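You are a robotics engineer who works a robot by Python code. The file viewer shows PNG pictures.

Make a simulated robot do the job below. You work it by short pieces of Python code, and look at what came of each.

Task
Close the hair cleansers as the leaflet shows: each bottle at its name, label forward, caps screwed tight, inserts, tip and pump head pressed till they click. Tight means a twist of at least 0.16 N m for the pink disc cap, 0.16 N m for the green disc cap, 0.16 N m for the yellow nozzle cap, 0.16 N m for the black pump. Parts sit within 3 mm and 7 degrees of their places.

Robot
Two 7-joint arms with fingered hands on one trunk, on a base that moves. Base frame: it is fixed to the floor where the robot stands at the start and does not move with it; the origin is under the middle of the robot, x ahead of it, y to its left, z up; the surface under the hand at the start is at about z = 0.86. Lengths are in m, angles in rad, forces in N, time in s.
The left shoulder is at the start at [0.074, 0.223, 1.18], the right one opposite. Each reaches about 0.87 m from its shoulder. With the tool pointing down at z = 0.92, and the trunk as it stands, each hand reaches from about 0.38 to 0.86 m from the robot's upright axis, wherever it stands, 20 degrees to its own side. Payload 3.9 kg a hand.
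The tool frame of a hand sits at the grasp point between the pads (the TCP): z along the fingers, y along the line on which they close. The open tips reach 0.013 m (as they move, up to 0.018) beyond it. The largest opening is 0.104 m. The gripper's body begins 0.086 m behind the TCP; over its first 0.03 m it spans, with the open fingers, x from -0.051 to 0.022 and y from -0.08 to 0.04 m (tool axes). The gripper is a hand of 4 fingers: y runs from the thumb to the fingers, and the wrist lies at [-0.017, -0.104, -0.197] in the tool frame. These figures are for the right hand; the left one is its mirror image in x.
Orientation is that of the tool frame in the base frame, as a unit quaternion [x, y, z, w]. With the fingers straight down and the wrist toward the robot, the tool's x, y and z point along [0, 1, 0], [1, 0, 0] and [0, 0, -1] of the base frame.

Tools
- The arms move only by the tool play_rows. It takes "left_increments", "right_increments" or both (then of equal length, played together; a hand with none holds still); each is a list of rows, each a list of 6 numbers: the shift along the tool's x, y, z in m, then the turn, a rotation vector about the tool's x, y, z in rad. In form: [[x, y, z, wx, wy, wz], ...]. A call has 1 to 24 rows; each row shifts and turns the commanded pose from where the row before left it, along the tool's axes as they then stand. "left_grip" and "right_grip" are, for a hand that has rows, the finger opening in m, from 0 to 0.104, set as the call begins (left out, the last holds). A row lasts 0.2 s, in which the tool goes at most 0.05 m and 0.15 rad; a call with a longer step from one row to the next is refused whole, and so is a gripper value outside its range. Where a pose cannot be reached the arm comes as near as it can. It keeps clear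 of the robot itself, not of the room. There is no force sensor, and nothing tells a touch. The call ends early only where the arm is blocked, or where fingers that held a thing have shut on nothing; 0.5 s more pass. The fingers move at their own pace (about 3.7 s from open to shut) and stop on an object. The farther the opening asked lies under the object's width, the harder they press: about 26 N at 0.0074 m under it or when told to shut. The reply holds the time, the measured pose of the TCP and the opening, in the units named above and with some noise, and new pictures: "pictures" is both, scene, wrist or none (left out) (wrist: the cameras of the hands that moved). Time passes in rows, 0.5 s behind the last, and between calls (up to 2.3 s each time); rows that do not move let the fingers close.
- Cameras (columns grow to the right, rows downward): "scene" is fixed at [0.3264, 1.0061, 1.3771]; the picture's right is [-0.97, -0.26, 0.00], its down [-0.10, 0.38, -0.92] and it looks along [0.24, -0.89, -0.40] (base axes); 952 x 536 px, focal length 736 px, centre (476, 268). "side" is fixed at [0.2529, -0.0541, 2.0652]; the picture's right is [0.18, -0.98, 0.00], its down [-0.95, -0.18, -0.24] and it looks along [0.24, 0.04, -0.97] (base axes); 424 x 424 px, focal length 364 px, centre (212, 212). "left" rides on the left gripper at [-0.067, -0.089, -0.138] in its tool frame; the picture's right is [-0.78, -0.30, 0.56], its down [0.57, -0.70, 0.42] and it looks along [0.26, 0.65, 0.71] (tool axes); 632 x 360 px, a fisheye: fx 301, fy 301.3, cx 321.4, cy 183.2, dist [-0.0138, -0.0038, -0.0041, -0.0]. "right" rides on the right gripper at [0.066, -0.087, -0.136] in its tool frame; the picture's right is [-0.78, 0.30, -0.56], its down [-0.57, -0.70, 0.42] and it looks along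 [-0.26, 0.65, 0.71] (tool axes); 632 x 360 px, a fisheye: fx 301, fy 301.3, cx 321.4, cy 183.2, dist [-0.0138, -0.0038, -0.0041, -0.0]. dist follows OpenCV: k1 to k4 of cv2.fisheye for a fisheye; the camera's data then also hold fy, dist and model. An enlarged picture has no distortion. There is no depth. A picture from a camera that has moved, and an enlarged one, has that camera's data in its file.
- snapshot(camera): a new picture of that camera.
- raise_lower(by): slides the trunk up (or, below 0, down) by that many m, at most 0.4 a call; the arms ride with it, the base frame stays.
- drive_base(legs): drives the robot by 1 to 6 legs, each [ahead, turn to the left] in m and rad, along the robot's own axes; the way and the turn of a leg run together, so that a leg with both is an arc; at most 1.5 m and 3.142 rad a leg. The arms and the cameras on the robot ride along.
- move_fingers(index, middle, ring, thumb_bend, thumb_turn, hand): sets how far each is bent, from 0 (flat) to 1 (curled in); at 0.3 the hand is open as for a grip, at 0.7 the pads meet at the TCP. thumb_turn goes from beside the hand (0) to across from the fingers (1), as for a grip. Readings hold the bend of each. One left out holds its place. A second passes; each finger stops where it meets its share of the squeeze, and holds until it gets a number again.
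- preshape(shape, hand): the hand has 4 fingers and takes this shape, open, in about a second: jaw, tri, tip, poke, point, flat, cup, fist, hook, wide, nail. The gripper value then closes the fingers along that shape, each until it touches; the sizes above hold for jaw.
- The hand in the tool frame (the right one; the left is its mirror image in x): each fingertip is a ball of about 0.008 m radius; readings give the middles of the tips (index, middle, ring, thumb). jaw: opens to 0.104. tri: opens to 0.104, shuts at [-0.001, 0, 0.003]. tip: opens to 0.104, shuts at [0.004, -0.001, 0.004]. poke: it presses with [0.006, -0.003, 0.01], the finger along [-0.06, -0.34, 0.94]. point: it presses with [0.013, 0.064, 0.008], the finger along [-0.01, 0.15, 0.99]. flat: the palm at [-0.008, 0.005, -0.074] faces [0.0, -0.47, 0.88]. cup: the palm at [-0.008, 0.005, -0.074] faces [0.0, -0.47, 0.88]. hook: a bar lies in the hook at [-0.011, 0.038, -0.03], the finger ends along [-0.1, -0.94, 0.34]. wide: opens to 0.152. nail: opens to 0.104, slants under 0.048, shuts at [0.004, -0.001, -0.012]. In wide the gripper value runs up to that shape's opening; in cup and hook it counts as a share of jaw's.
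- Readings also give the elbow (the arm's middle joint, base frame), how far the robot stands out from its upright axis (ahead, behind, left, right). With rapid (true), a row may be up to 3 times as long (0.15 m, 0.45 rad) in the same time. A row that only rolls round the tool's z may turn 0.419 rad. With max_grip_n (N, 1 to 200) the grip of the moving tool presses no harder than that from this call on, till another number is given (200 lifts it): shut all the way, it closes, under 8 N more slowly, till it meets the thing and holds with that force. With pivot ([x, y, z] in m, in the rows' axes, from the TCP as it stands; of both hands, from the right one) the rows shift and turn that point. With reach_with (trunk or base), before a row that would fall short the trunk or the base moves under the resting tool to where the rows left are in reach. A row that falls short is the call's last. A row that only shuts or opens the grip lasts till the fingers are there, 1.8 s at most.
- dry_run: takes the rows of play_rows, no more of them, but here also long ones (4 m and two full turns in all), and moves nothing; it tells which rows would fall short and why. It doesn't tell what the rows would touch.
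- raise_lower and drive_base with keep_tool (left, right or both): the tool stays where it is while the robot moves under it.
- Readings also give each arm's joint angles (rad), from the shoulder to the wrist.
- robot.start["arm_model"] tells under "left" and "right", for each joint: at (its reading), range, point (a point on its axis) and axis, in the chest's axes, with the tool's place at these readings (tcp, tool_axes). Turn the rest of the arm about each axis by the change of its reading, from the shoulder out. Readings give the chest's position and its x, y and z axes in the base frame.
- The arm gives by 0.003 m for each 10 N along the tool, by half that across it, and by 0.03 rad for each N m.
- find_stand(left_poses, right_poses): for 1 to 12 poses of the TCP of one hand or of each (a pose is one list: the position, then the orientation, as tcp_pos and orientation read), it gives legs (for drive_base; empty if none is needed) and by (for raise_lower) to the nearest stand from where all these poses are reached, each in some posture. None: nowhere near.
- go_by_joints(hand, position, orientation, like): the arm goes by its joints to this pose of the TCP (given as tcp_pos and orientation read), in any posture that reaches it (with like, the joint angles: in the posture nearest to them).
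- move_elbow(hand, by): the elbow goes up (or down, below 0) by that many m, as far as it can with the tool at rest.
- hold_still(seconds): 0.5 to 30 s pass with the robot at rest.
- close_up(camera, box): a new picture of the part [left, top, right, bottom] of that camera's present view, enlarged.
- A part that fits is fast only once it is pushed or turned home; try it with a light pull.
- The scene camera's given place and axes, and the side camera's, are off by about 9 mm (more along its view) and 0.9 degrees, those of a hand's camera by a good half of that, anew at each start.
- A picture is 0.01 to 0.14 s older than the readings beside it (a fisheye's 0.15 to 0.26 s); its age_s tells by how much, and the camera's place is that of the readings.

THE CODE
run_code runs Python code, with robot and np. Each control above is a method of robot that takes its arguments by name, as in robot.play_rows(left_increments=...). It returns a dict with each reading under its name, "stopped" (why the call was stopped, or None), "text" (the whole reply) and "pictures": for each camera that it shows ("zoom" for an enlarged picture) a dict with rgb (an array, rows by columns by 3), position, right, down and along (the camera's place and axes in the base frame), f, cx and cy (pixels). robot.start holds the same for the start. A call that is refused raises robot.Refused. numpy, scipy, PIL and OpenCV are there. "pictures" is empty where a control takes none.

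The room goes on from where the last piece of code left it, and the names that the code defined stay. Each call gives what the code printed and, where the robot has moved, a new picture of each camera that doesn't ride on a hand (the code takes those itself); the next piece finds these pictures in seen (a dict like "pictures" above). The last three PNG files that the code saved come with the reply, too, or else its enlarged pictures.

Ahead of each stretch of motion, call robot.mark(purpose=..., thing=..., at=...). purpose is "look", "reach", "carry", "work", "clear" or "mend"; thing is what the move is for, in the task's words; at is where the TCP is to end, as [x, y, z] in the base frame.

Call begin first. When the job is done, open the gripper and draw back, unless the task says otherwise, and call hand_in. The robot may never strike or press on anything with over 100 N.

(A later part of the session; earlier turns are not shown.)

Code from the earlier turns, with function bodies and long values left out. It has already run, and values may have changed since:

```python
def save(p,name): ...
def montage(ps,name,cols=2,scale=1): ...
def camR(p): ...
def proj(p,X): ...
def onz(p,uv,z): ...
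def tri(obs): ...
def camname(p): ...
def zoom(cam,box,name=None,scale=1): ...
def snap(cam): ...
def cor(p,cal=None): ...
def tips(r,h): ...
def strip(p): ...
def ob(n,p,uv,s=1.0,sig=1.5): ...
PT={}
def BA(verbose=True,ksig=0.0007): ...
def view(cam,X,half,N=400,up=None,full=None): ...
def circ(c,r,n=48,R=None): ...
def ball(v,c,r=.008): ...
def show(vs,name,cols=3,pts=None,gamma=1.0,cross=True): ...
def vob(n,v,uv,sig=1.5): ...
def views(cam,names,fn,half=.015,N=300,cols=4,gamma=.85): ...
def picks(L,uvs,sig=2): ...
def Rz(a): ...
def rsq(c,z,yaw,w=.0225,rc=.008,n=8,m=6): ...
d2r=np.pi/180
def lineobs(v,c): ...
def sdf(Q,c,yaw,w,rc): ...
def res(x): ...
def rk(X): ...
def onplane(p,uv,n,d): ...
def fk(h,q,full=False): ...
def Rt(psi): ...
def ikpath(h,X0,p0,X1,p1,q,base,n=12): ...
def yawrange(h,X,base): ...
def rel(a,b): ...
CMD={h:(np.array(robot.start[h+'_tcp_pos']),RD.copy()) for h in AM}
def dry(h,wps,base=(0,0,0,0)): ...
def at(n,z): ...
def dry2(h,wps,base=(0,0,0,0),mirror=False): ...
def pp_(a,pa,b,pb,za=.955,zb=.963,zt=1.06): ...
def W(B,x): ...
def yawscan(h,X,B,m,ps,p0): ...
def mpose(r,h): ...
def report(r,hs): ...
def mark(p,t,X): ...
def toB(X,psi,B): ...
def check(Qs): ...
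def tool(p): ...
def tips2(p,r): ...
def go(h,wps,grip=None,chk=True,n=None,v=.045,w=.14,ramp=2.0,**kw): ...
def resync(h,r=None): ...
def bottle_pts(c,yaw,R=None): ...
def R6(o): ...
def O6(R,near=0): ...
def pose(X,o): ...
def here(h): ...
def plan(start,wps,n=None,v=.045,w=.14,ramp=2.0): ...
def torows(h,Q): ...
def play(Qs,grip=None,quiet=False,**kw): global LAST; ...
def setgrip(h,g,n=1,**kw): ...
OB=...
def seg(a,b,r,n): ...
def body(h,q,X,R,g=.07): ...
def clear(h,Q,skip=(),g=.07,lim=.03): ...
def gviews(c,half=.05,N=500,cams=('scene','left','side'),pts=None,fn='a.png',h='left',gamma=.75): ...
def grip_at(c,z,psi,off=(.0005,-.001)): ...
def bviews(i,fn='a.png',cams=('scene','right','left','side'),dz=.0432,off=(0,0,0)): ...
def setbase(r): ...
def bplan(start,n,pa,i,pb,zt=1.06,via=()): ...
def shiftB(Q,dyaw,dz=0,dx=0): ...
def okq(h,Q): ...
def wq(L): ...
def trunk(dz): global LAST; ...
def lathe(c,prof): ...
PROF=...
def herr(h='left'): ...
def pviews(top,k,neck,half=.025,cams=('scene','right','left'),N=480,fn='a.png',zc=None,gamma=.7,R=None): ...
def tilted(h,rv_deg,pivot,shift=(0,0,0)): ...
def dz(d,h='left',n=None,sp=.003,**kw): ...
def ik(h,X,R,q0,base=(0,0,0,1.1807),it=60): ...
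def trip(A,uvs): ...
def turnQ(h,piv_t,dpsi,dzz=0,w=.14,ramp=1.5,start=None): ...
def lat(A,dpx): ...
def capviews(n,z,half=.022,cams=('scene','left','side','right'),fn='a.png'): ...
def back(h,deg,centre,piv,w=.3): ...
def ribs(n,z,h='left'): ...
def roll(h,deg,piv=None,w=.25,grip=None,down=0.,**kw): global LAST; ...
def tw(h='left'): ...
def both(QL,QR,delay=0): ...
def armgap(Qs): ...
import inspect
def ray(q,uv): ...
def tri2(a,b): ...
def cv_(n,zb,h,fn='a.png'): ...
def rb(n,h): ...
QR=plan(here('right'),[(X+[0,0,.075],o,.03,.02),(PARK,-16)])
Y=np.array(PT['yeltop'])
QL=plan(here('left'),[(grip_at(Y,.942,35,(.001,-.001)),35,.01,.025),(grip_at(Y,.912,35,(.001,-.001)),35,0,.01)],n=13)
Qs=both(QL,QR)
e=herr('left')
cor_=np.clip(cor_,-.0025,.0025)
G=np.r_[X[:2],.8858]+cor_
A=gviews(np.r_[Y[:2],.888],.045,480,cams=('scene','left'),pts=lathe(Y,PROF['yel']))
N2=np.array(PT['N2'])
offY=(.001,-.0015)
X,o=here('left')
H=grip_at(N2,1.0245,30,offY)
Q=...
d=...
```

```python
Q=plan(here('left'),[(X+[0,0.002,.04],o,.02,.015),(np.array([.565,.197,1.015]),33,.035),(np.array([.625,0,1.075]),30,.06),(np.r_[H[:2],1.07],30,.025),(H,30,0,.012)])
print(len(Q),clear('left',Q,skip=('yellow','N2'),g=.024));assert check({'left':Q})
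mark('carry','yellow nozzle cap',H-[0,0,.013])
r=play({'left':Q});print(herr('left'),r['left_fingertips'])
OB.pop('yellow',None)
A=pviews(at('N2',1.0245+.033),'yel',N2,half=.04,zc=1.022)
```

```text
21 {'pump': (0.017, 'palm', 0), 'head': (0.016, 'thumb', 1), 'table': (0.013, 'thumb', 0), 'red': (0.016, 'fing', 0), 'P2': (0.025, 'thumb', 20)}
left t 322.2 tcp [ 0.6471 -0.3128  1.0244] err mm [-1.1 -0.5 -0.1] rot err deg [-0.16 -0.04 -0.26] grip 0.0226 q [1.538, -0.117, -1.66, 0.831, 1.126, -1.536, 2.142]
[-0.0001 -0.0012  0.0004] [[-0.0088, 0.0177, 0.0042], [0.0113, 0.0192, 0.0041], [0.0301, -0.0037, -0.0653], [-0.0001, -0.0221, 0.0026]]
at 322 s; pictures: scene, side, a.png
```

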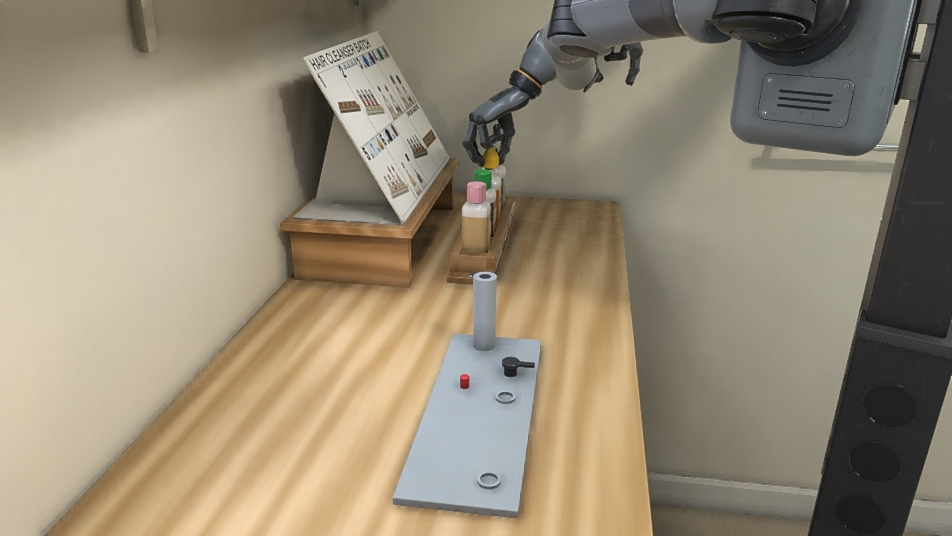

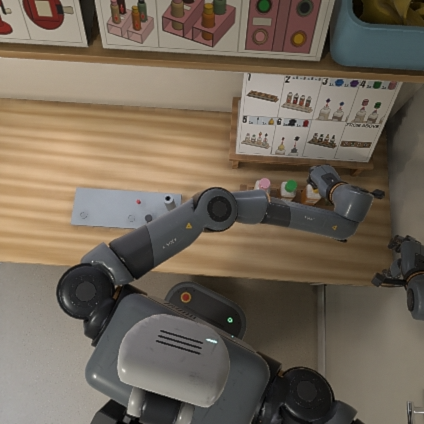

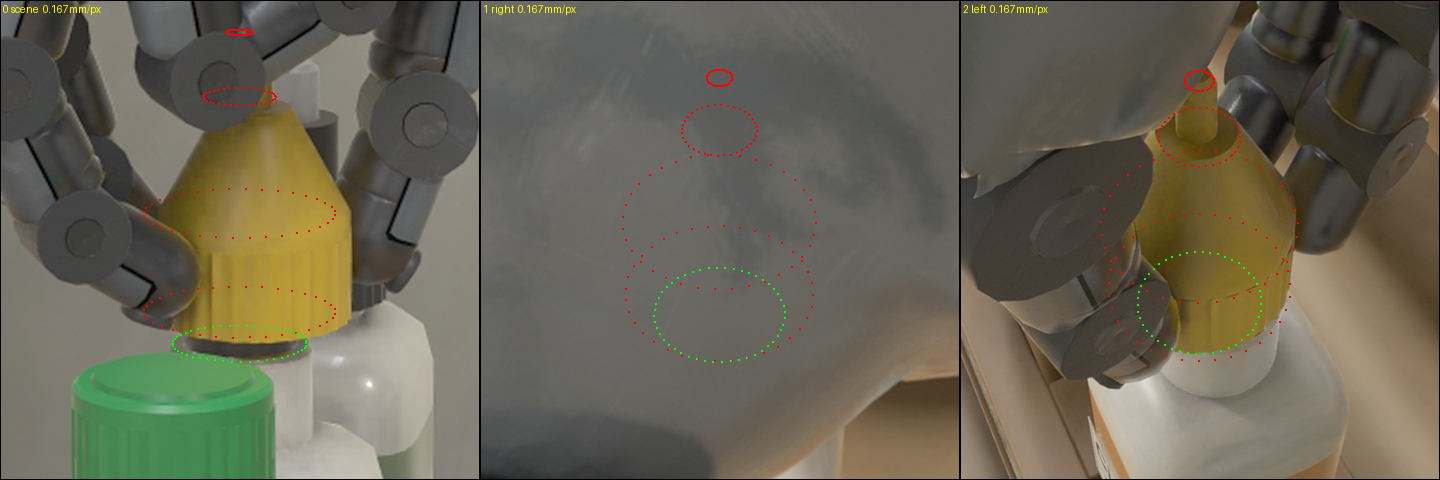

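```python
d=lat(A,[16,None,-14])
X,o=here('left');X1=X-d
r=go('left',[(X1+[0,0,-.002],o,.001,.003),(np.r_[X1[:2],1.0112],o,0,.004)],ramp=1);print(herr('left'),r['left_fingertips'])
A=pviews(at('N2',1.0112+.033),'yel',None,half=.035,zc=1.012,cams=('scene','left'))
```

```text
offset mm [-2.63 -0.45] res [-0.  0.]
left t 323.7 tcp [ 0.6491 -0.3131  1.0113] err mm [-1.7 -1.3  0.1] rot err deg [-0.06 -0.1  -0.26] grip 0.0226 q [1.515, -0.148, -1.676, 0.773, 1.117, -1.51, 2.126]
[-0.0012 -0.0019  0.0009] [[-0.0088, 0.0177, 0.0042], [0.0113, 0.0192, 0.0041], [0.0301, -0.0037, -0.0653], [-0.0001, -0.0221, 0.0026]]
at 324 s; pictures: scene, side, a.png
```

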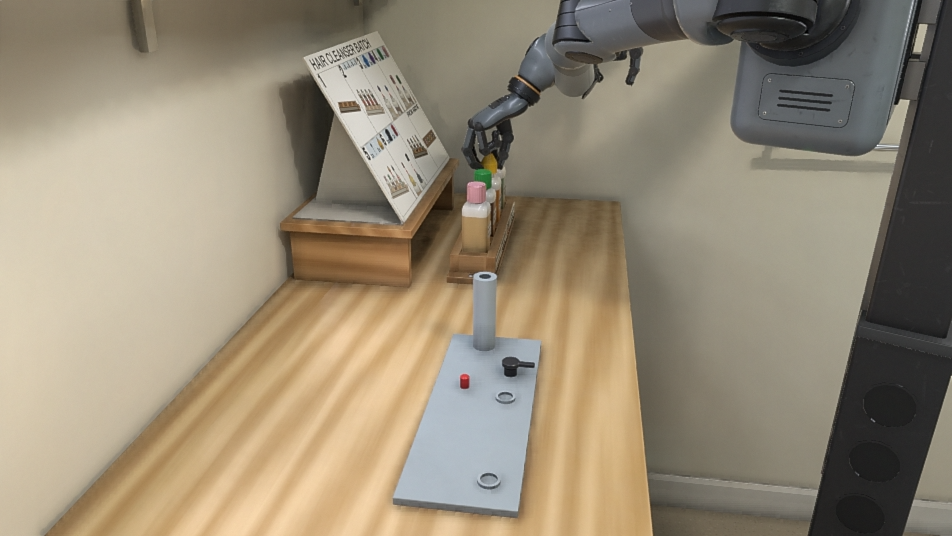

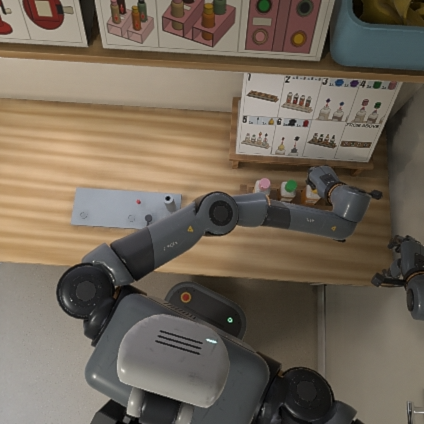

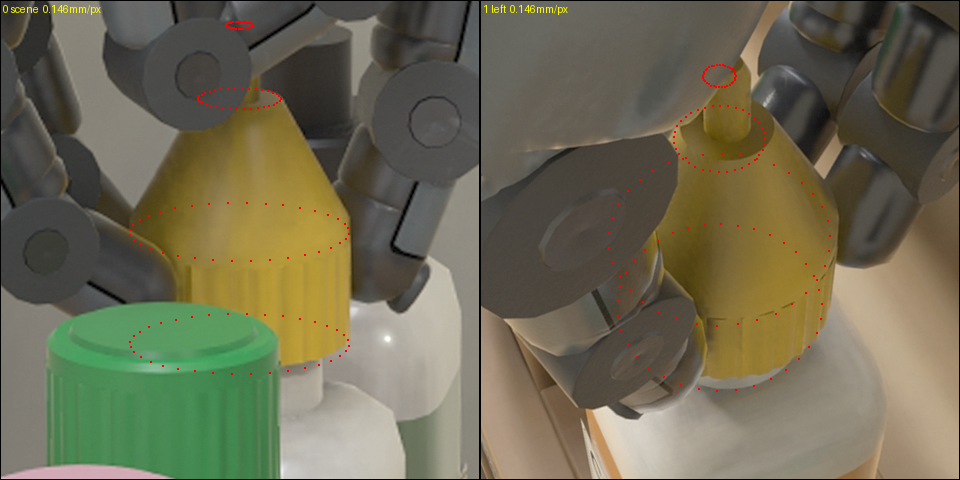

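```python
pivL=np.array([.0018,-.0018,0])
mark('work','yellow nozzle cap',at('N2',1.005))
r=roll('left',135,pivL,down=.002);tot=135
def cy_(zb,fn='a.png'):
    A=[view('scene',at('N2',1.008),.032,480),view('left',at('N2',1.008),.032,480),view('right',at('N2',1.008),.032,480)]
    show(A,fn,3,lathe(at('N2',zb+.048),PROF['yel']),0.7,False);return A
A=cy_(.9955)
```

```text
left t 326.4 tcp [ 0.6453 -0.3129  1.0109] err mm [-0.8 -0.4  1.7] rot err deg [-0.04 -0.34  0.05] grip 0.0218 q [1.395, 0.244, -1.381, 0.953, 1.923, -0.867, -0.784]
   psi -105.0 cam err [-1.1 -1.5  1.2] twist deg 0.01 [[-0.0088, 0.0177, 0.0042], [0.0113, 0.0192, 0.0041], [0.0301, -0.0037, -0.0653], [-0.0003, -0.0213, 0.0032]]
at 326 s; pictures: scene, side, a.png
```

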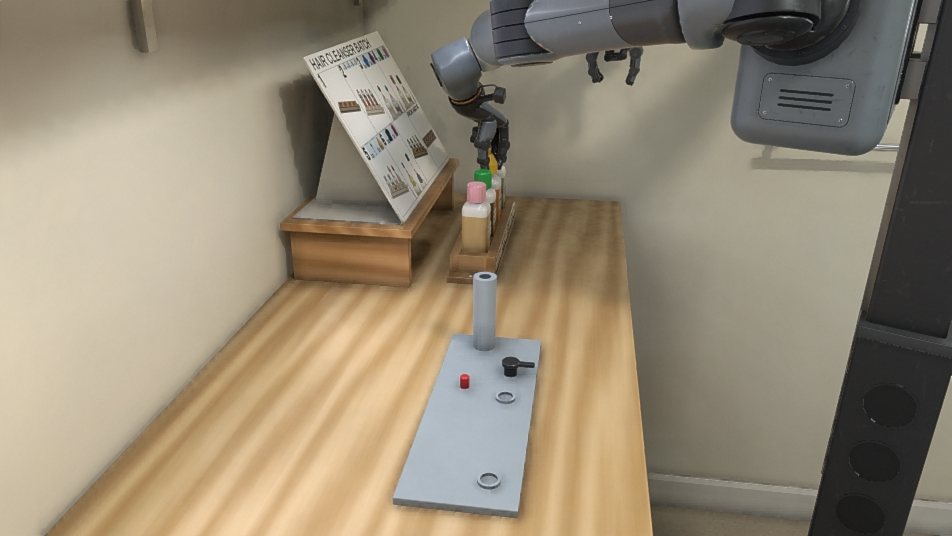

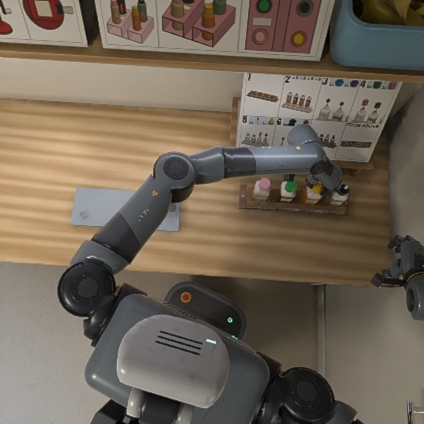

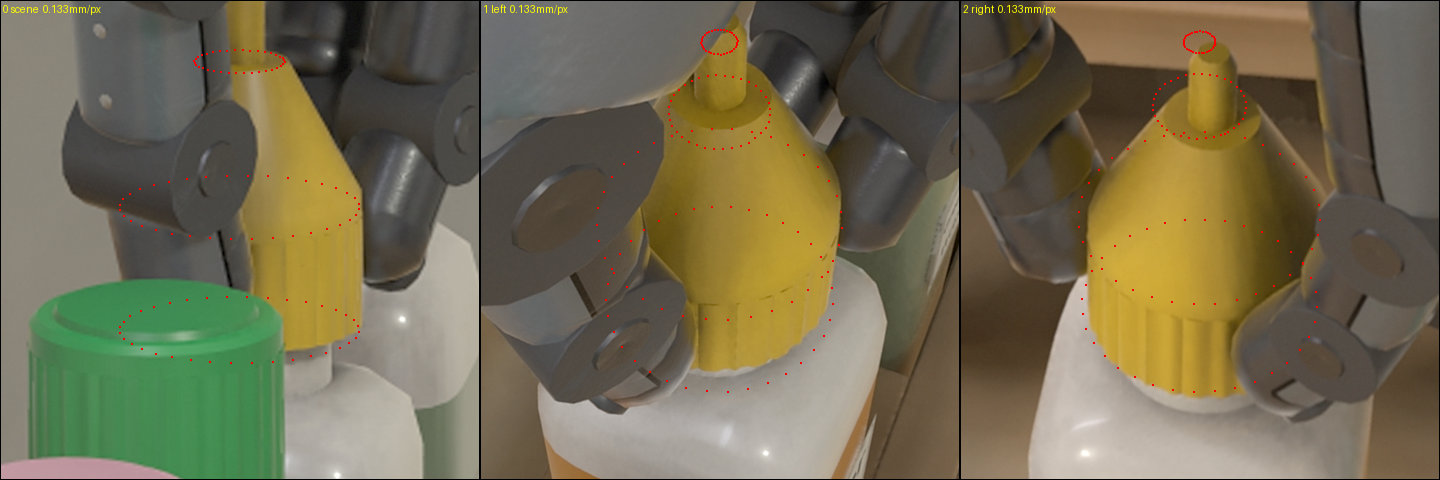

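```python
r=setgrip('left',.044)
B=cy_(.9962,'b.png')
r=roll('left',-135,pivL,w=.3)
r=setgrip('left',0,max_grip_n=20)
r=roll('left',135,pivL,down=.002);tot+=135
A=cy_(.9947)
```

```text
left t 327.8 tcp [ 0.6433 -0.313   1.008 ] err mm [-2.8 -0.5 -1.2] rot err deg [ 0.2  -0.26 -0.17] grip 0.044 q [1.393, 0.241, -1.382, 0.948, 1.923, -0.869, -0.787]
  tips [[-0.0092, 0.0303, 0.0042], [0.0099, 0.0296, 0.0037], [0.0298, -0.0064, -0.0547], [0.0006, -0.0309, 0.0039]] [0.53, 0.53, 0.96, 0.53, 1.0]
left t 330.3 tcp [ 0.6509 -0.312   1.0075] err mm [ 0.1 -0.2 -1.7] rot err deg [-0.06 -0.1  -0.1 ] grip 0.0442 q [1.511, -0.155, -1.682, 0.757, 1.122, -1.503, 2.124]
   psi 30.0 cam err [-0.3 -1.   0.8] twist deg -0.08 [[-0.0101, 0.029, 0.0042], [0.0099, 0.0296, 0.0037], [0.0299, -0.0075, -0.0548], [0.0006, -0.0309, 0.0039]]
left t 332.2 tcp [ 0.6498 -0.3131  1.0086] err mm [-1.  -1.3 -0.6] rot err deg [-0.06 -0.1  -0.36] grip 0.0241 q [1.513, -0.15, -1.681, 0.771, 1.121, -1.506, 2.128]
  tips [[-0.0082, 0.0168, 0.004], [0.0111, 0.0179, 0.0037], [0.0301, -0.0066, -0.06], [-0.0003, -0.0226, 0.0026]] [0.63, 0.63, 0.99, 0.6, 1.0]
left t 335.0 tcp [ 0.6442 -0.3127  1.0063] err mm [-1.9 -0.2 -0.9] rot err deg [-0.11  0.01 -0.17] grip 0.0223 q [1.395, 0.241, -1.382, 0.944, 1.932, -0.867, -0.794]
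   psi -105.0 cam err [-2.  -2.3  0.4] twist deg -0.09 [[-0.0078, 0.017, 0.0028], [0.0111, 0.0179, 0.0037], [0.0308, -0.0053, -0.0637], [0.0005, -0.0218, 0.003]]
at 335 s; pictures: scene, side, b.png, a.png
```

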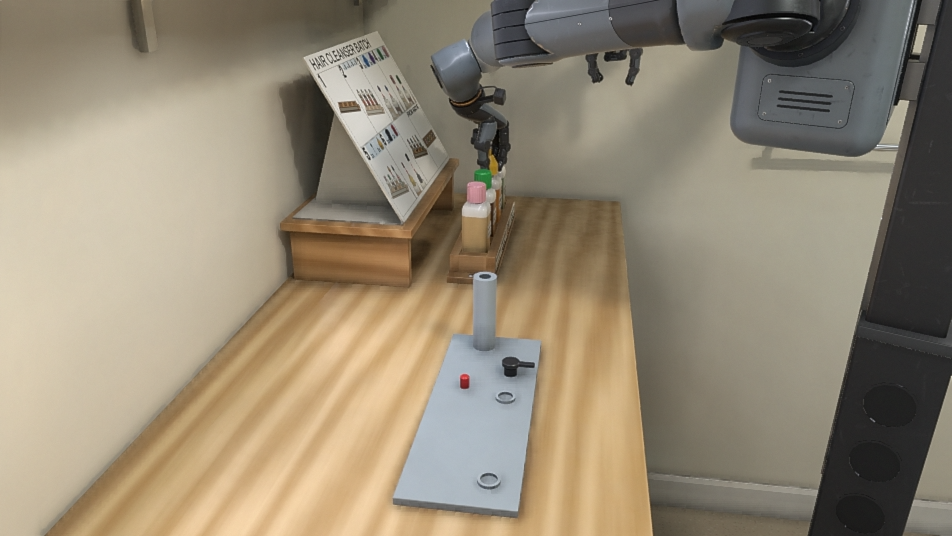

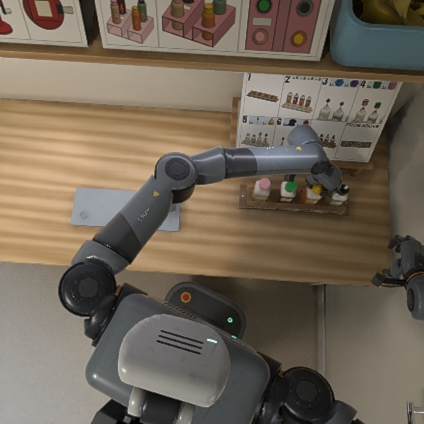

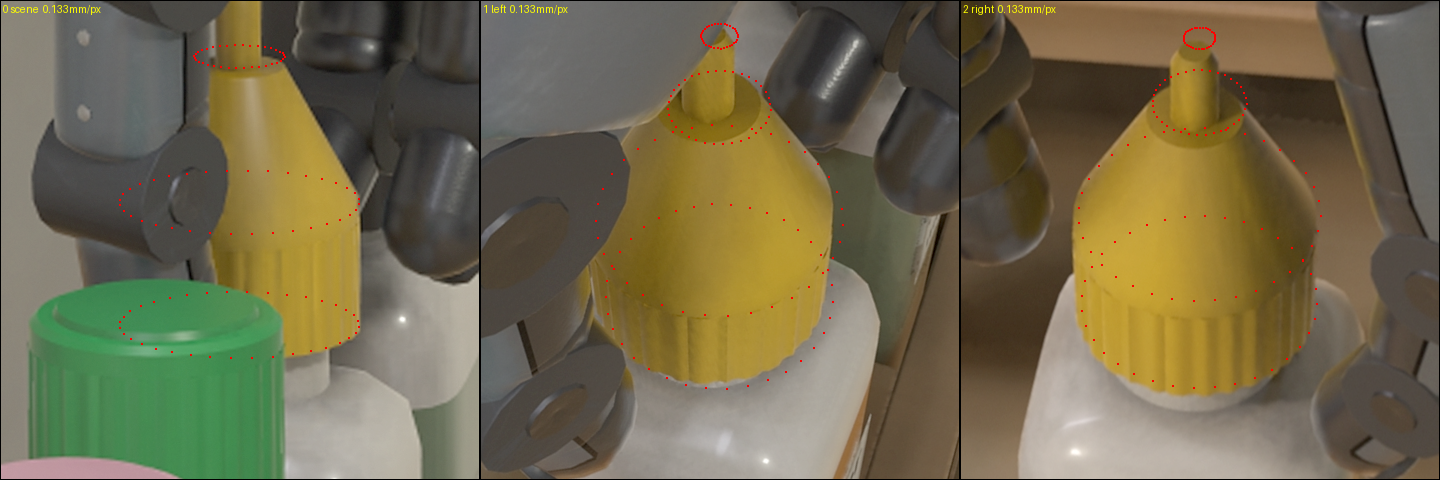

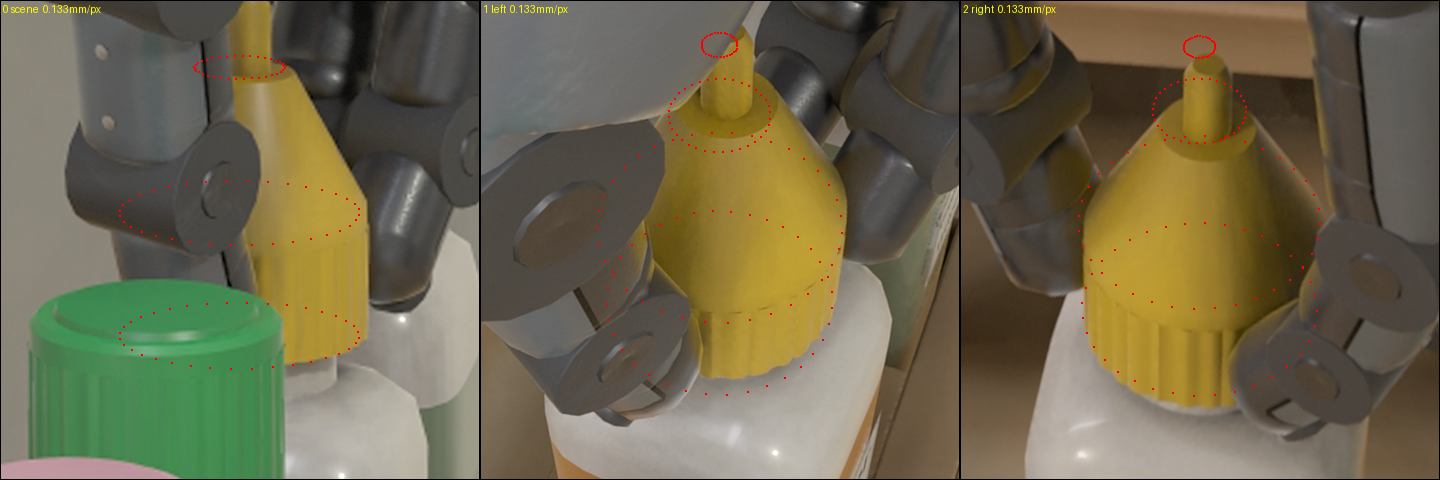

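```python
r=setgrip('left',.044)
r=roll('left',-135,pivL,w=.3,down=-.0005)
X,R=CMD['left'];X0L=X.copy();R2=R@Rz(135*d2r)
pivL2=pivL+np.r_[np.linalg.lstsq((R-R2)[:2,:2],np.array([.001,.0013]),rcond=None)[0],0];print(pivL2)
r=setgrip('left',0)
r=roll('left',135,pivL2,down=.002);tot+=135
B=cy_(.9932,'b.png')
if abs(np.mean(tw('left')))<.35:
    r=setgrip('left',.044)
    r=roll('left',-135,pivL2,w=.3,down=-.0007)
    r=setgrip('left',0)
    r=roll('left',112,pivL2,down=.0018);tot+=112
A=cy_(.992)
```

```text
left t 336.4 tcp [ 0.6447 -0.3124  1.007 ] err mm [-1.4  0.1 -0.2] rot err deg [-0.11  0.01 -0.17] grip 0.044 q [1.393, 0.244, -1.384, 0.949, 1.93, -0.866, -0.791]
  tips [[-0.0092, 0.0294, 0.0035], [0.011, 0.0304, 0.004], [0.0309, -0.0074, -0.0553], [-0.0012, -0.0309, 0.0032]] [0.53, 0.53, 0.95, 0.54, 1.0]
left t 339.1 tcp [ 0.6493 -0.3118  1.0081] err mm [-1.5  0.   0.4] rot err deg [-0.2   0.11  0.16] grip 0.044 q [1.51, -0.162, -1.684, 0.747, 1.126, -1.503, 2.124]
   psi 30.0 cam err [ 0.6 -0.8  0.9] twist deg 0.14 [[-0.0092, 0.0294, 0.0035], [0.011, 0.0304, 0.004], [0.0302, -0.0063, -0.0539], [-0.0012, -0.0309, 0.0032]]
[ 0.0018 -0.0009  0.    ]
left t 340.9 tcp [ 0.6493 -0.3122  1.008 ] err mm [-1.5 -0.4  0.3] rot err deg [ 0.   0.  -0.1] grip 0.0227 q [1.51, -0.162, -1.686, 0.749, 1.126, -1.501, 2.124]
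  tips [[-0.0079, 0.0168, 0.0044], [0.0103, 0.0178, 0.0041], [0.0297, -0.0079, -0.0601], [-0.0008, -0.0218, 0.0027]] [0.63, 0.63, 0.99, 0.6, 1.0]
left t 343.8 tcp [ 0.6459 -0.3121  1.0057] err mm [-1.2 -0.9  0. ] rot err deg [-0.2   0.26 -0.29] grip 0.0217 q [1.391, 0.243, -1.381, 0.942, 1.937, -0.871, -0.801]
   psi -105.0 cam err [-1.5 -0.2  0.8] twist deg -0.16 [[-0.0079, 0.0168, 0.0044], [0.0103, 0.0178, 0.0041], [0.0309, -0.0042, -0.0655], [-0.0008, -0.0218, 0.0027]]
left t 345.2 tcp [ 0.6454 -0.3134  1.0061] err mm [-1.7 -2.2  0.4] rot err deg [-0.1   0.13 -0.17] grip 0.0439 q [1.391, 0.241, -1.381, 0.941, 1.936, -0.871, -0.799]
  tips [[-0.0095, 0.0305, 0.0045], [0.0116, 0.0306, 0.0046], [0.0306, -0.0073, -0.0548], [0.0009, -0.0311, 0.0026]] [0.53, 0.53, 0.96, 0.53, 1.0]
left t 347.9 tcp [ 0.6494 -0.3142  1.0059] err mm [-1.4 -2.4 -0.5] rot err deg [ 0.  0. -0.] grip 0.0443 q [1.52, -0.169, -1.71, 0.742, 1.155, -1.491, 2.126]
   psi 30.0 cam err [-1.3 -2.2  0.3] twist deg -0.02 [[-0.0095, 0.0305, 0.0045], [0.0116, 0.0306, 0.0046], [0.0293, -0.0077, -0.0543], [0.0009, -0.0311, 0.0026]]
left t 349.6 tcp [ 0.6493 -0.3144  1.0057] err mm [-1.5 -2.6 -0.7] rot err deg [ 0.    0.   -0.16] grip 0.0229 q [1.52, -0.169, -1.712, 0.742, 1.155, -1.491, 2.126]
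  tips [[-0.0074, 0.0186, 0.0042], [0.0111, 0.0189, 0.0041], [0.0299, -0.0069, -0.06], [-0.0002, -0.0209, 0.0032]] [0.62, 0.61, 0.99, 0.61, 1.0]
left t 352.0 tcp [ 0.646  -0.3123  1.0045] err mm [-1.5 -0.4 -0.1] rot err deg [0.   0.   0.15] grip 0.0218 q [1.552, 0.363, -1.747, 1.258, 1.723, -0.473, 0.01]
   psi -82.0 cam err [-1.9  0.1 -0.1] twist deg 0.12 [[-0.0074, 0.0186, 0.0042], [0.0107, 0.0185, 0.0043], [0.0293, -0.0055, -0.0643], [-0.0002, -0.0209, 0.0032]]
at 352 s; pictures: scene, side, b.png, a.png
```

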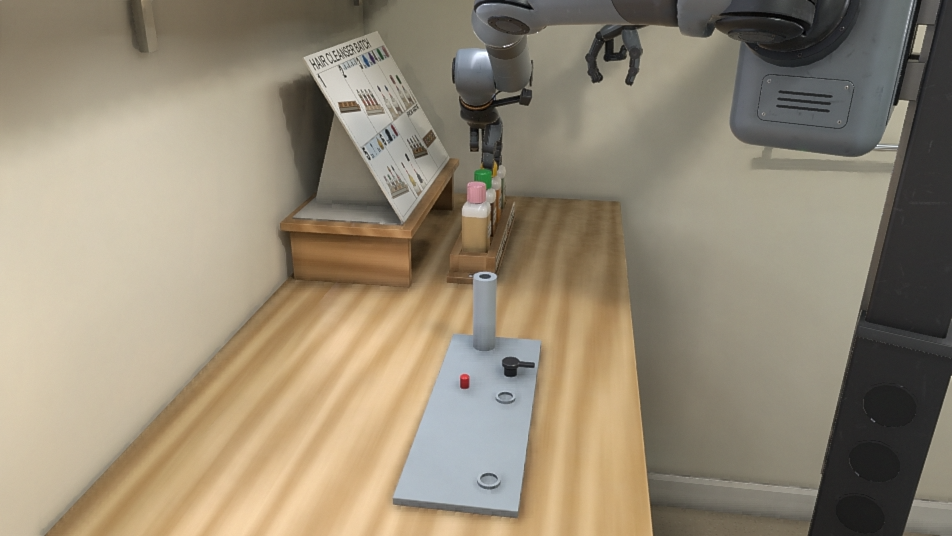

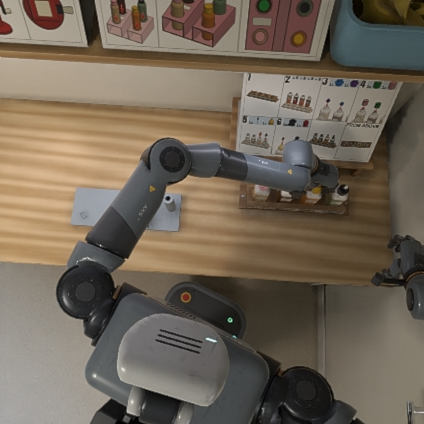

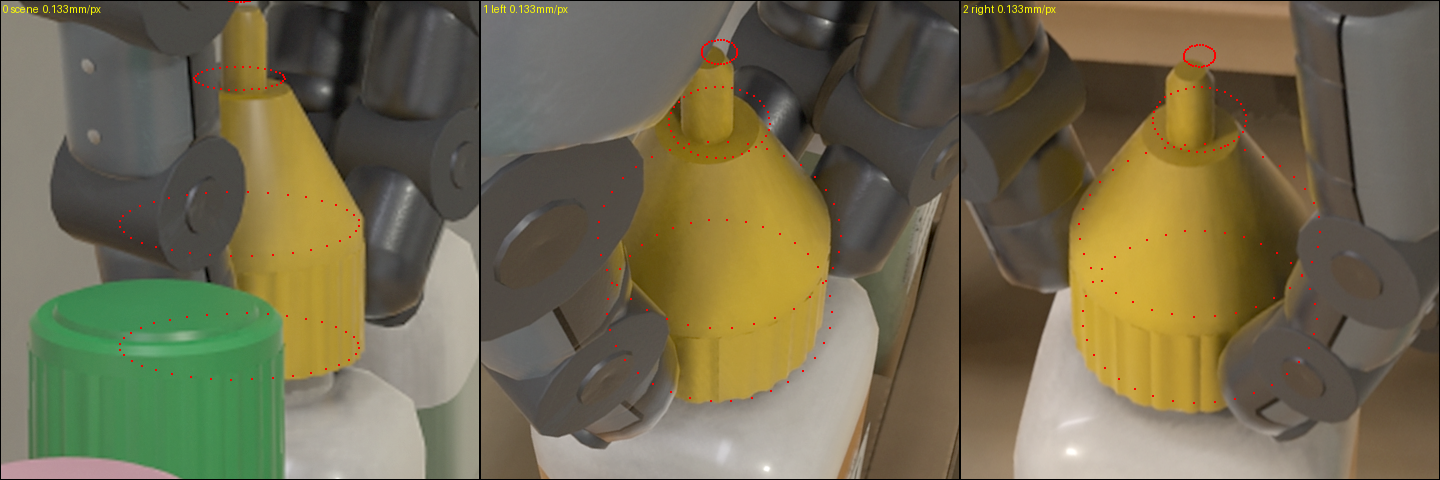

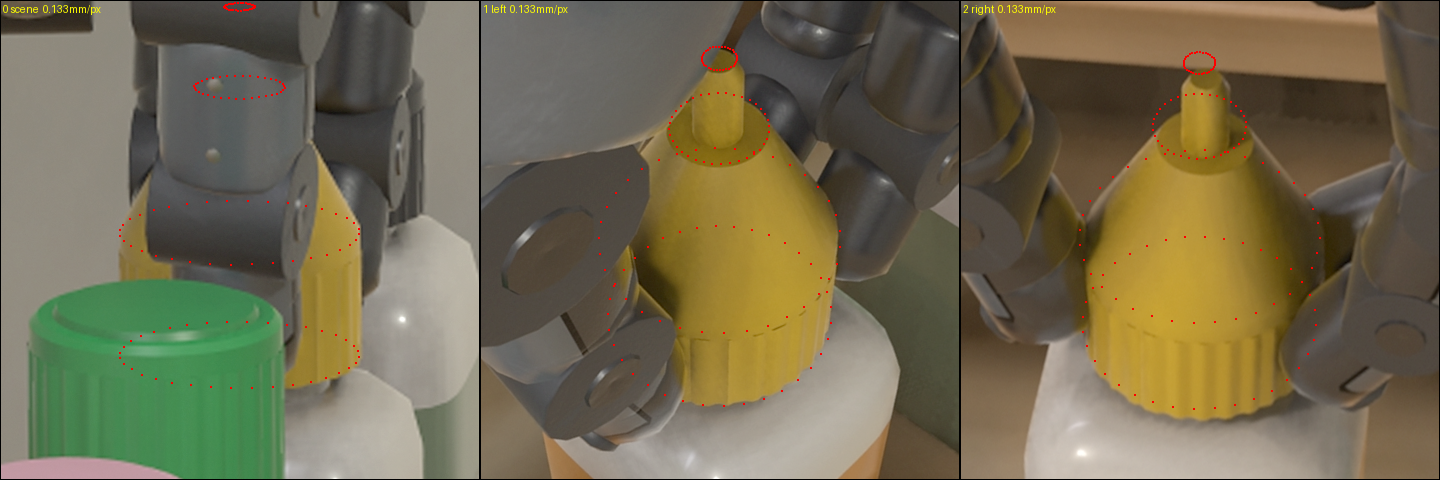

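```python
r=setgrip('left',.044)
r=roll('left',-100,pivL2,w=.3,down=-.0002);print('free',tw('left'))
r=setgrip('left',0,max_grip_n=200);print('gripped',tw('left'))
V=rb('N2','left')
r=roll('left',33,pivL2,down=.0009);tot+=33;t=tw('left');print(tot,t)
V+=rb('N2','left')
for k in range(2):
    if np.mean(t)>.6: break
    r=roll('left',11,pivL2,down=.0001);tot+=11;t=tw('left');print(tot,t)
    V+=rb('N2','left')
show(V[0::2]+V[1::2],'a.png',len(V)//2,None,.7,False)
```

```text
left t 353.5 tcp [ 0.6454 -0.3126  1.0038] err mm [-2.1 -0.7 -0.8] rot err deg [0.   0.   0.15] grip 0.0432 q [1.552, 0.361, -1.747, 1.257, 1.721, -0.475, 0.012]
  tips [[-0.0089, 0.0299, 0.0037], [0.0107, 0.0302, 0.0038], [0.0304, -0.0073, -0.0539], [-0.0006, -0.031, 0.0029]] [0.53, 0.53, 0.95, 0.54, 1.0]
left t 355.6 tcp [ 0.6501 -0.3133  1.0043] err mm [-0.4 -1.1 -0.5] rot err deg [-0.41  0.02 -0.02] grip 0.0428 q [1.513, -0.019, -1.707, 0.99, 1.054, -1.412, 2.066]
   psi 18.0 cam err [-2.  -1.7 -0.4] twist deg 0.1 [[-0.0089, 0.0299, 0.0037], [0.0107, 0.0302, 0.0038], [0.0304, -0.0073, -0.0539], [-0.0006, -0.031, 0.0029]]
free [np.float64(0.1), np.float64(-0.02)]
left t 357.3 tcp [ 0.6498 -0.3137  1.0039] err mm [-0.7 -1.5 -0.9] rot err deg [-0.09  0.07  0.07] grip 0.0207 q [1.513, -0.021, -1.707, 0.99, 1.054, -1.412, 2.066]
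  tips [[-0.0083, 0.018, 0.0038], [0.0119, 0.0183, 0.0033], [0.0301, -0.0065, -0.0599], [0.0002, -0.0212, 0.0031]] [0.62, 0.62, 0.99, 0.6, 1.0]
gripped [np.float64(0.11), np.float64(0.07)]
left t 358.7 tcp [ 0.6481 -0.3131  1.0035] err mm [-1.4 -0.4 -0.4] rot err deg [ 0.32 -0.04  0.37] grip 0.0205 q [1.534, 0.22, -1.785, 1.309, 0.909, -1.07, 1.763]
   psi -15.0 cam err [-1.9 -0.8  0.2] twist deg 0.37 [[-0.0077, 0.0193, 0.0041], [0.0114, 0.0165, 0.0039], [0.0294, -0.004, -0.0634], [-0.0036, -0.0205, 0.0026]]
550 [np.float64(0.37), np.float64(0.37)]
left t 359.8 tcp [ 0.6476 -0.3128  1.0027] err mm [-1.5 -0.  -1.1] rot err deg [ 0.22 -0.13  0.52] grip 0.0204 q [1.529, 0.279, -1.794, 1.358, 0.874, -0.946, 1.621]
   psi -26.0 cam err [-2.  -0.3  0.4] twist deg 0.51 [[-0.0077, 0.0193, 0.0041], [0.0114, 0.0165, 0.0039], [0.0294, -0.004, -0.0634], [-0.0014, -0.0209, 0.0028]]
561 [np.float64(0.51), np.float64(0.52)]
left t 360.8 tcp [ 0.6491 -0.3111  1.0029] err mm [ 0.3  1.6 -0.8] rot err deg [-0.   -0.26  0.75] grip 0.0204 q [1.538, 0.326, -1.819, 1.388, 0.876, -0.799, 1.473]
   psi -37.0 cam err [ 0.3  1.7 -1.5] twist deg 0.85 [[-0.0092, 0.0199, 0.0038], [0.0112, 0.0157, 0.0038], [0.0294, -0.004, -0.0634], [-0.0002, -0.0201, 0.0032]]
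572 [np.float64(0.85), np.float64(0.75)]
at 361 s; pictures: scene, side, a.png
```

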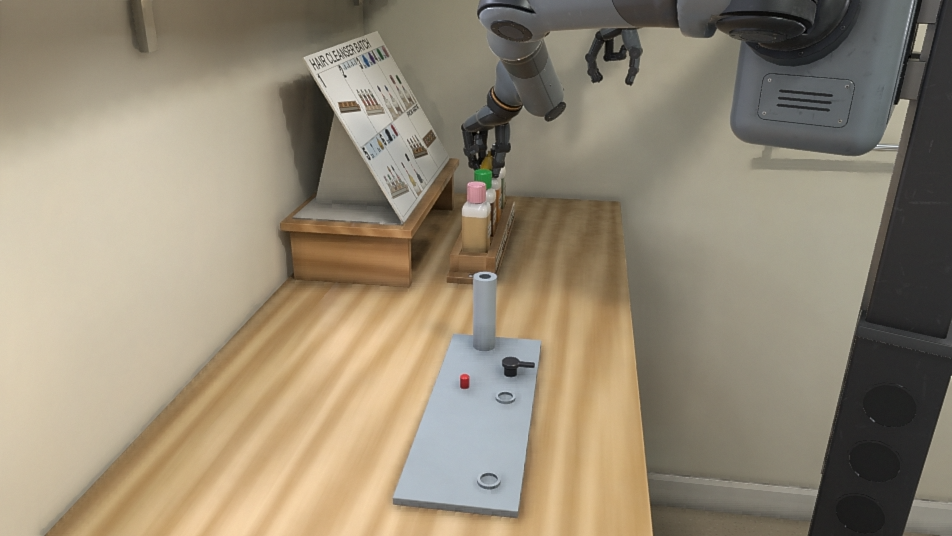

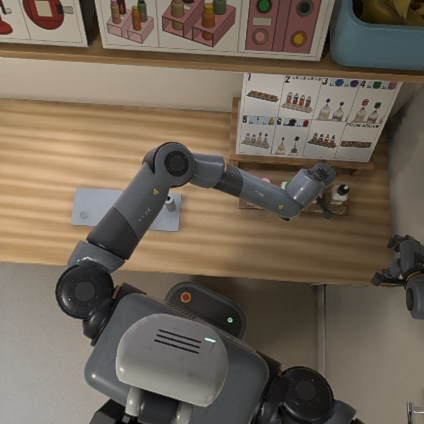

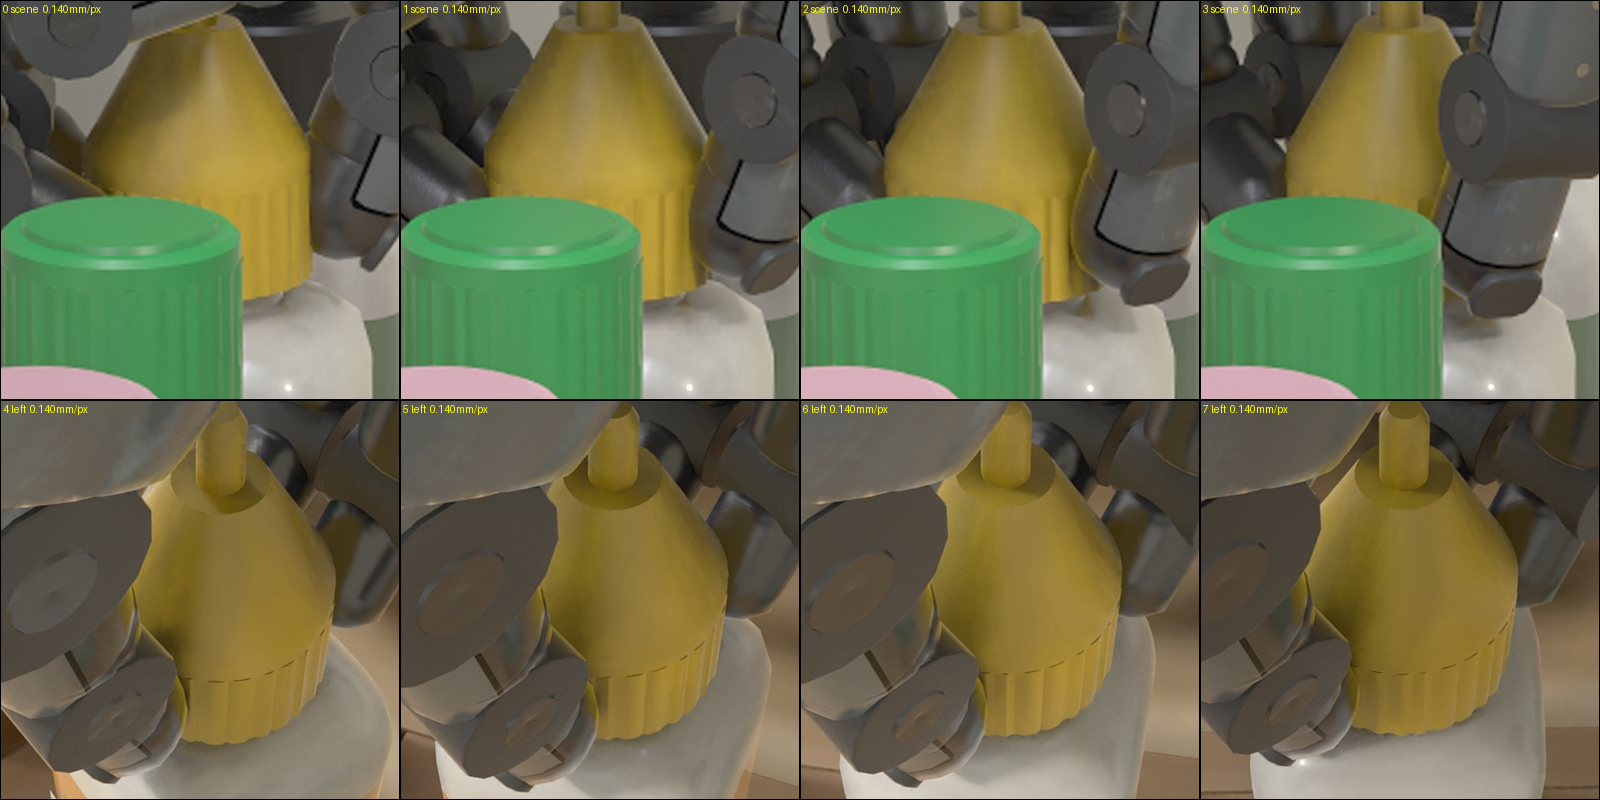

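```python
mark('clear','yellow nozzle cap',at('N2',1.075))
r=setgrip('left',.044);print('free',tw('left'))
OB['N2']=(at('N2',1.038),.01)
RD=np.array(PT['redtop']);oR=[30,0,-3.5];offS=(.0012,.0005)
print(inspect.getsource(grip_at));print(R6(oR).round(3))
X,o=here('left')
Hh=grip_at(RD,.905,30,offS)
Q=plan(here('left'),[(X+[0,0,.072],o+[5,0,0],.02,.02),(np.array([.625,0,1.075]),[25,0,0],.06),(np.array([.565,.22,1.01]),oR,.04),(np.r_[Hh[:2],.945],oR,.02),(Hh,oR,0,.012)])
print(len(Q),okq('left',Q),clear('left',Q,skip=('red',),g=.044))
```

```text
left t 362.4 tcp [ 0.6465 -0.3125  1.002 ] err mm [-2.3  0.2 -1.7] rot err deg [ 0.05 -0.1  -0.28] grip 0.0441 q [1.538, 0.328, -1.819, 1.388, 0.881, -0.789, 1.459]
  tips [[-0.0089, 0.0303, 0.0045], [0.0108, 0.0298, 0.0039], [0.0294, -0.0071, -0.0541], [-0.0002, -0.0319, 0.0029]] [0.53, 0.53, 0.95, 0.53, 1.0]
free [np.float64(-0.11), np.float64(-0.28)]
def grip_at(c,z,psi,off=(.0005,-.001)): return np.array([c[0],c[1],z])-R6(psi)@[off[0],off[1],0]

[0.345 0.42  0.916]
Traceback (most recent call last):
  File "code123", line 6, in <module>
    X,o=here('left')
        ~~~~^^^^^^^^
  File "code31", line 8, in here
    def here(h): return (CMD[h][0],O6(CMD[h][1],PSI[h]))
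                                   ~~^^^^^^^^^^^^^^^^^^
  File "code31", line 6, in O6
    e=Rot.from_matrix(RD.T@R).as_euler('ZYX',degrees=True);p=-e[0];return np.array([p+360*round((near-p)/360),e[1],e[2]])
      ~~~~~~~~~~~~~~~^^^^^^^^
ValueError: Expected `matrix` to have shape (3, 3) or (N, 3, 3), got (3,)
at 362 s; pictures: scene, side
```

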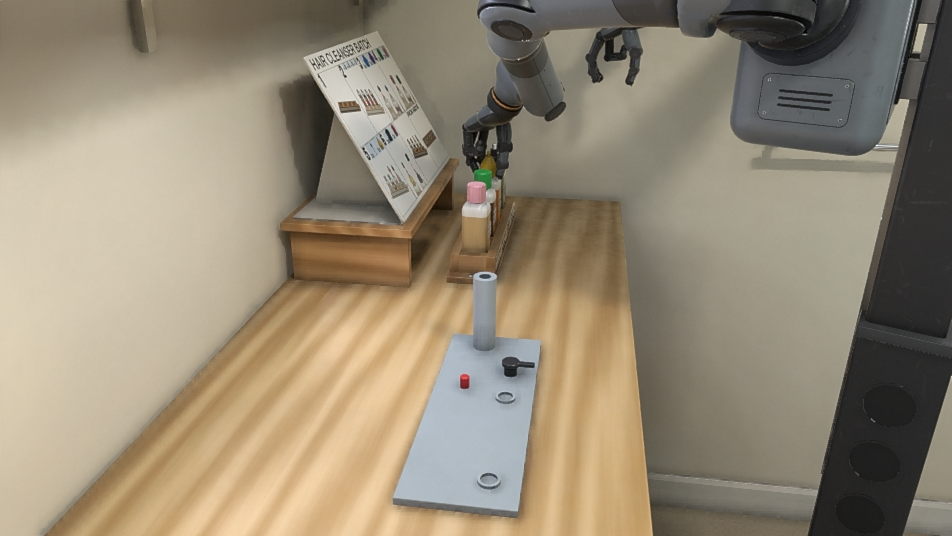

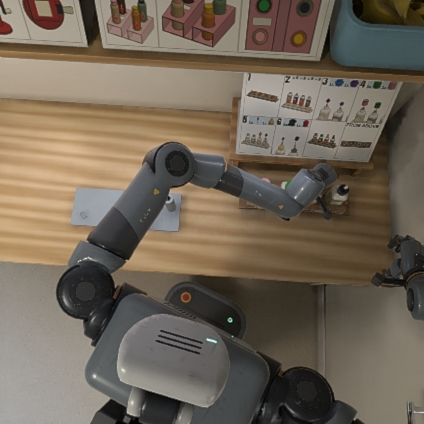

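```python
RD=np.array([[0,1,0],[1,0,0],[0,0,-1.]])
print(here('left'))
import types
def names(c):
    s=set(c.co_names)
    for k in c.co_consts:
        if hasattr(k,'co_code'): s|=names(k)
    return s
mine=set('A B C V Y H G Q X R R2 N2 N3 d e s p u t k sc sd ray tri2 bl br tl nrm cv_ rb cy_ ax rv oc ot oe f c q ps via cor_ zt X1 X2 o o1 tot t0 PARK LEAF Qs QL QR Qd oR dis'.split())
for n_,f_ in list(globals().items()):
    if isinstance(f_,types.FunctionType) and f_.__code__.co_filename.startswith('code'):
        hit=names(f_.__code__)&mine
        if hit: print(n_,f_.__code__.co_filename,hit)
```

```text
(array([ 0.6488, -0.3127,  1.0037]), array([-37.,   0.,   0.]))
onz code5 {'ray'}
tri code5 {'ray'}
BA code7 {'ray'}
vob code8 {'ray'}
onplane code15 {'ray'}
at 362 s; pictures: none, as the robot has not moved
```

```python
import linecache,ast
for i in range(1,110):
    src=''.join(linecache.getlines('code%d'%i))
    if 'def ray(' in src or 'RD=' in src:
        for nd in ast.parse(src).body:
            if isinstance(nd,ast.FunctionDef) and nd.name=='ray': raysrc=ast.get_source_segment(src,nd);print(i,raysrc)
            if isinstance(nd,ast.Assign) and getattr(nd.targets[0],'id','')=='RD': print(i,ast.get_source_segment(src,nd))
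exec(raysrc)
RED=np.array(PT['redtop'])
X,o=here('left')
Hh=grip_at(RED,.905,30,offS)
Q=plan(here('left'),[(X+[0,0,.072],o+[5,0,0],.02,.02),(np.array([.625,0,1.075]),[25,0,0],.06),(np.array([.565,.22,1.01]),oR,.04),(np.r_[Hh[:2],.945],oR,.02),(Hh,oR,0,.012)])
print(len(Q),okq('left',Q),clear('left',Q,skip=('red',),g=.044))
print(R6(oR).round(3))
```

```text
5 def ray(p,uv):
    u,v=uv
    if p.get('model')=='fisheye':
        a=(u-p['cx'])/p['f'];b=(v-p['cy'])/p['fy'];td=np.hypot(a,b);th=td;k=p['dist']
        for _ in range(20): th=td/(1+k[0]*th**2+k[1]*th**4+k[2]*th**6+k[3]*th**8)
        d=np.array([np.sin(th)*a/td,np.sin(th)*b/td,np.cos(th)])
    else: d=np.array([(u-p['cx'])/p['f'],(v-p['cy'])/p['f'],1])
    d=camR(p)@d; return d/np.linalg.norm(d)
15 RD=np.array([[0,1,0],[1,0,0],[0,0,-1.]])
103 def ray(q,uv): 
    d=q['along']+q['right']*(uv[0]-q['cx'])/q['f']+q['down']*(uv[1]-q['cy'])/q['f'];return np.array(q['position']),d/np.linalg.norm(d)
22 ok {'N2': (0.008, 'thumb', 2), 'P2': (0.008, 'thumb', 0), 'P1': (0.03, 'thumb', 0), 'N3': (0.025, 'fing', 0), 'P3': (0.022, 'fing', 0), 'head': (0.017, 'thumb', 21), 'table': (0.027, 'thumb', 21)}
[[-0.5    0.864  0.053]
 [ 0.866  0.499  0.031]
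 [ 0.     0.061 -0.998]]
at 362 s; pictures: scene, side
```

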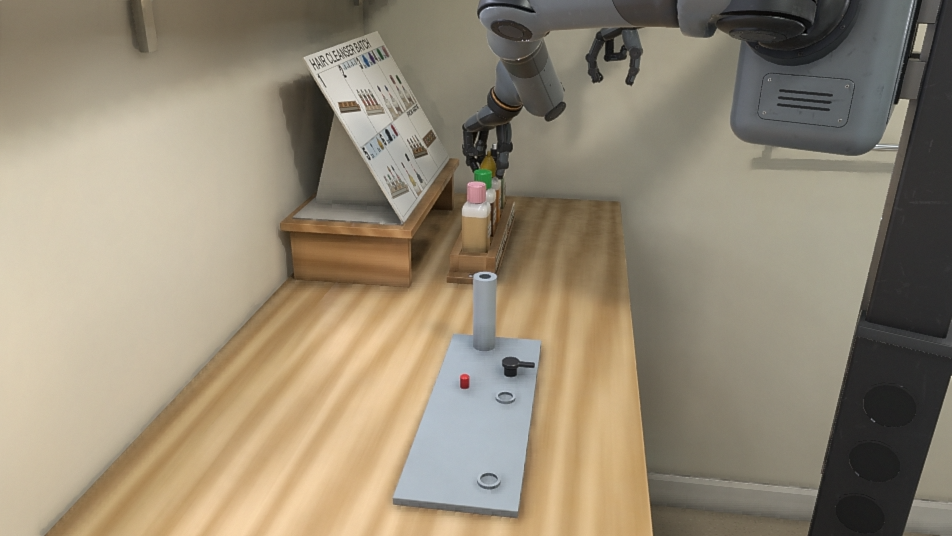

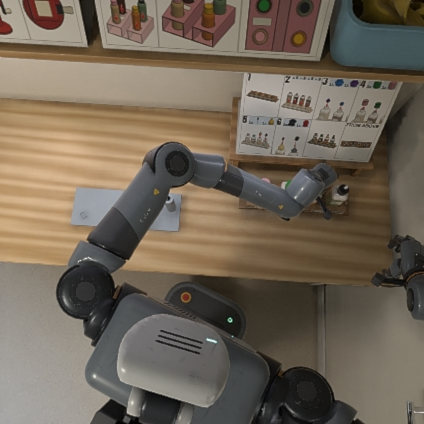

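```python
src=''.join(linecache.getlines('code5'))
exec([ast.get_source_segment(src,nd) for nd in ast.parse(src).body if isinstance(nd,ast.FunctionDef) and nd.name=='ray'][0])
mark('reach','red tip',grip_at(RED,.886,30,offS))
r=play({'left':Q},{'left':.036});print(herr('left'))
A=gviews(np.r_[RED[:2],.888],.04,480,cams=('scene','left'),pts=lathe(RED,PROF['red']))
B=[view(c,at('N2',1.022),.025,480) for c in('scene','right','side')]+[view(c,at('N3',1.02),.025,480) for c in('scene','right','side')]
show(B,'b.png',3,None,.7,True)
```

```text
left t 368.1 tcp [0.5357 0.237  0.9045] err mm [-0.9 -1.  -0.5] rot err deg [ 0.23  0.04 -0.15] grip 0.0356 q [-0.471, 1.025, -0.506, 2.234, -0.213, -1.292, 1.758]
[-0.0006 -0.0007 -0.0001]
at 368 s; pictures: scene, side, a.png, b.png
```

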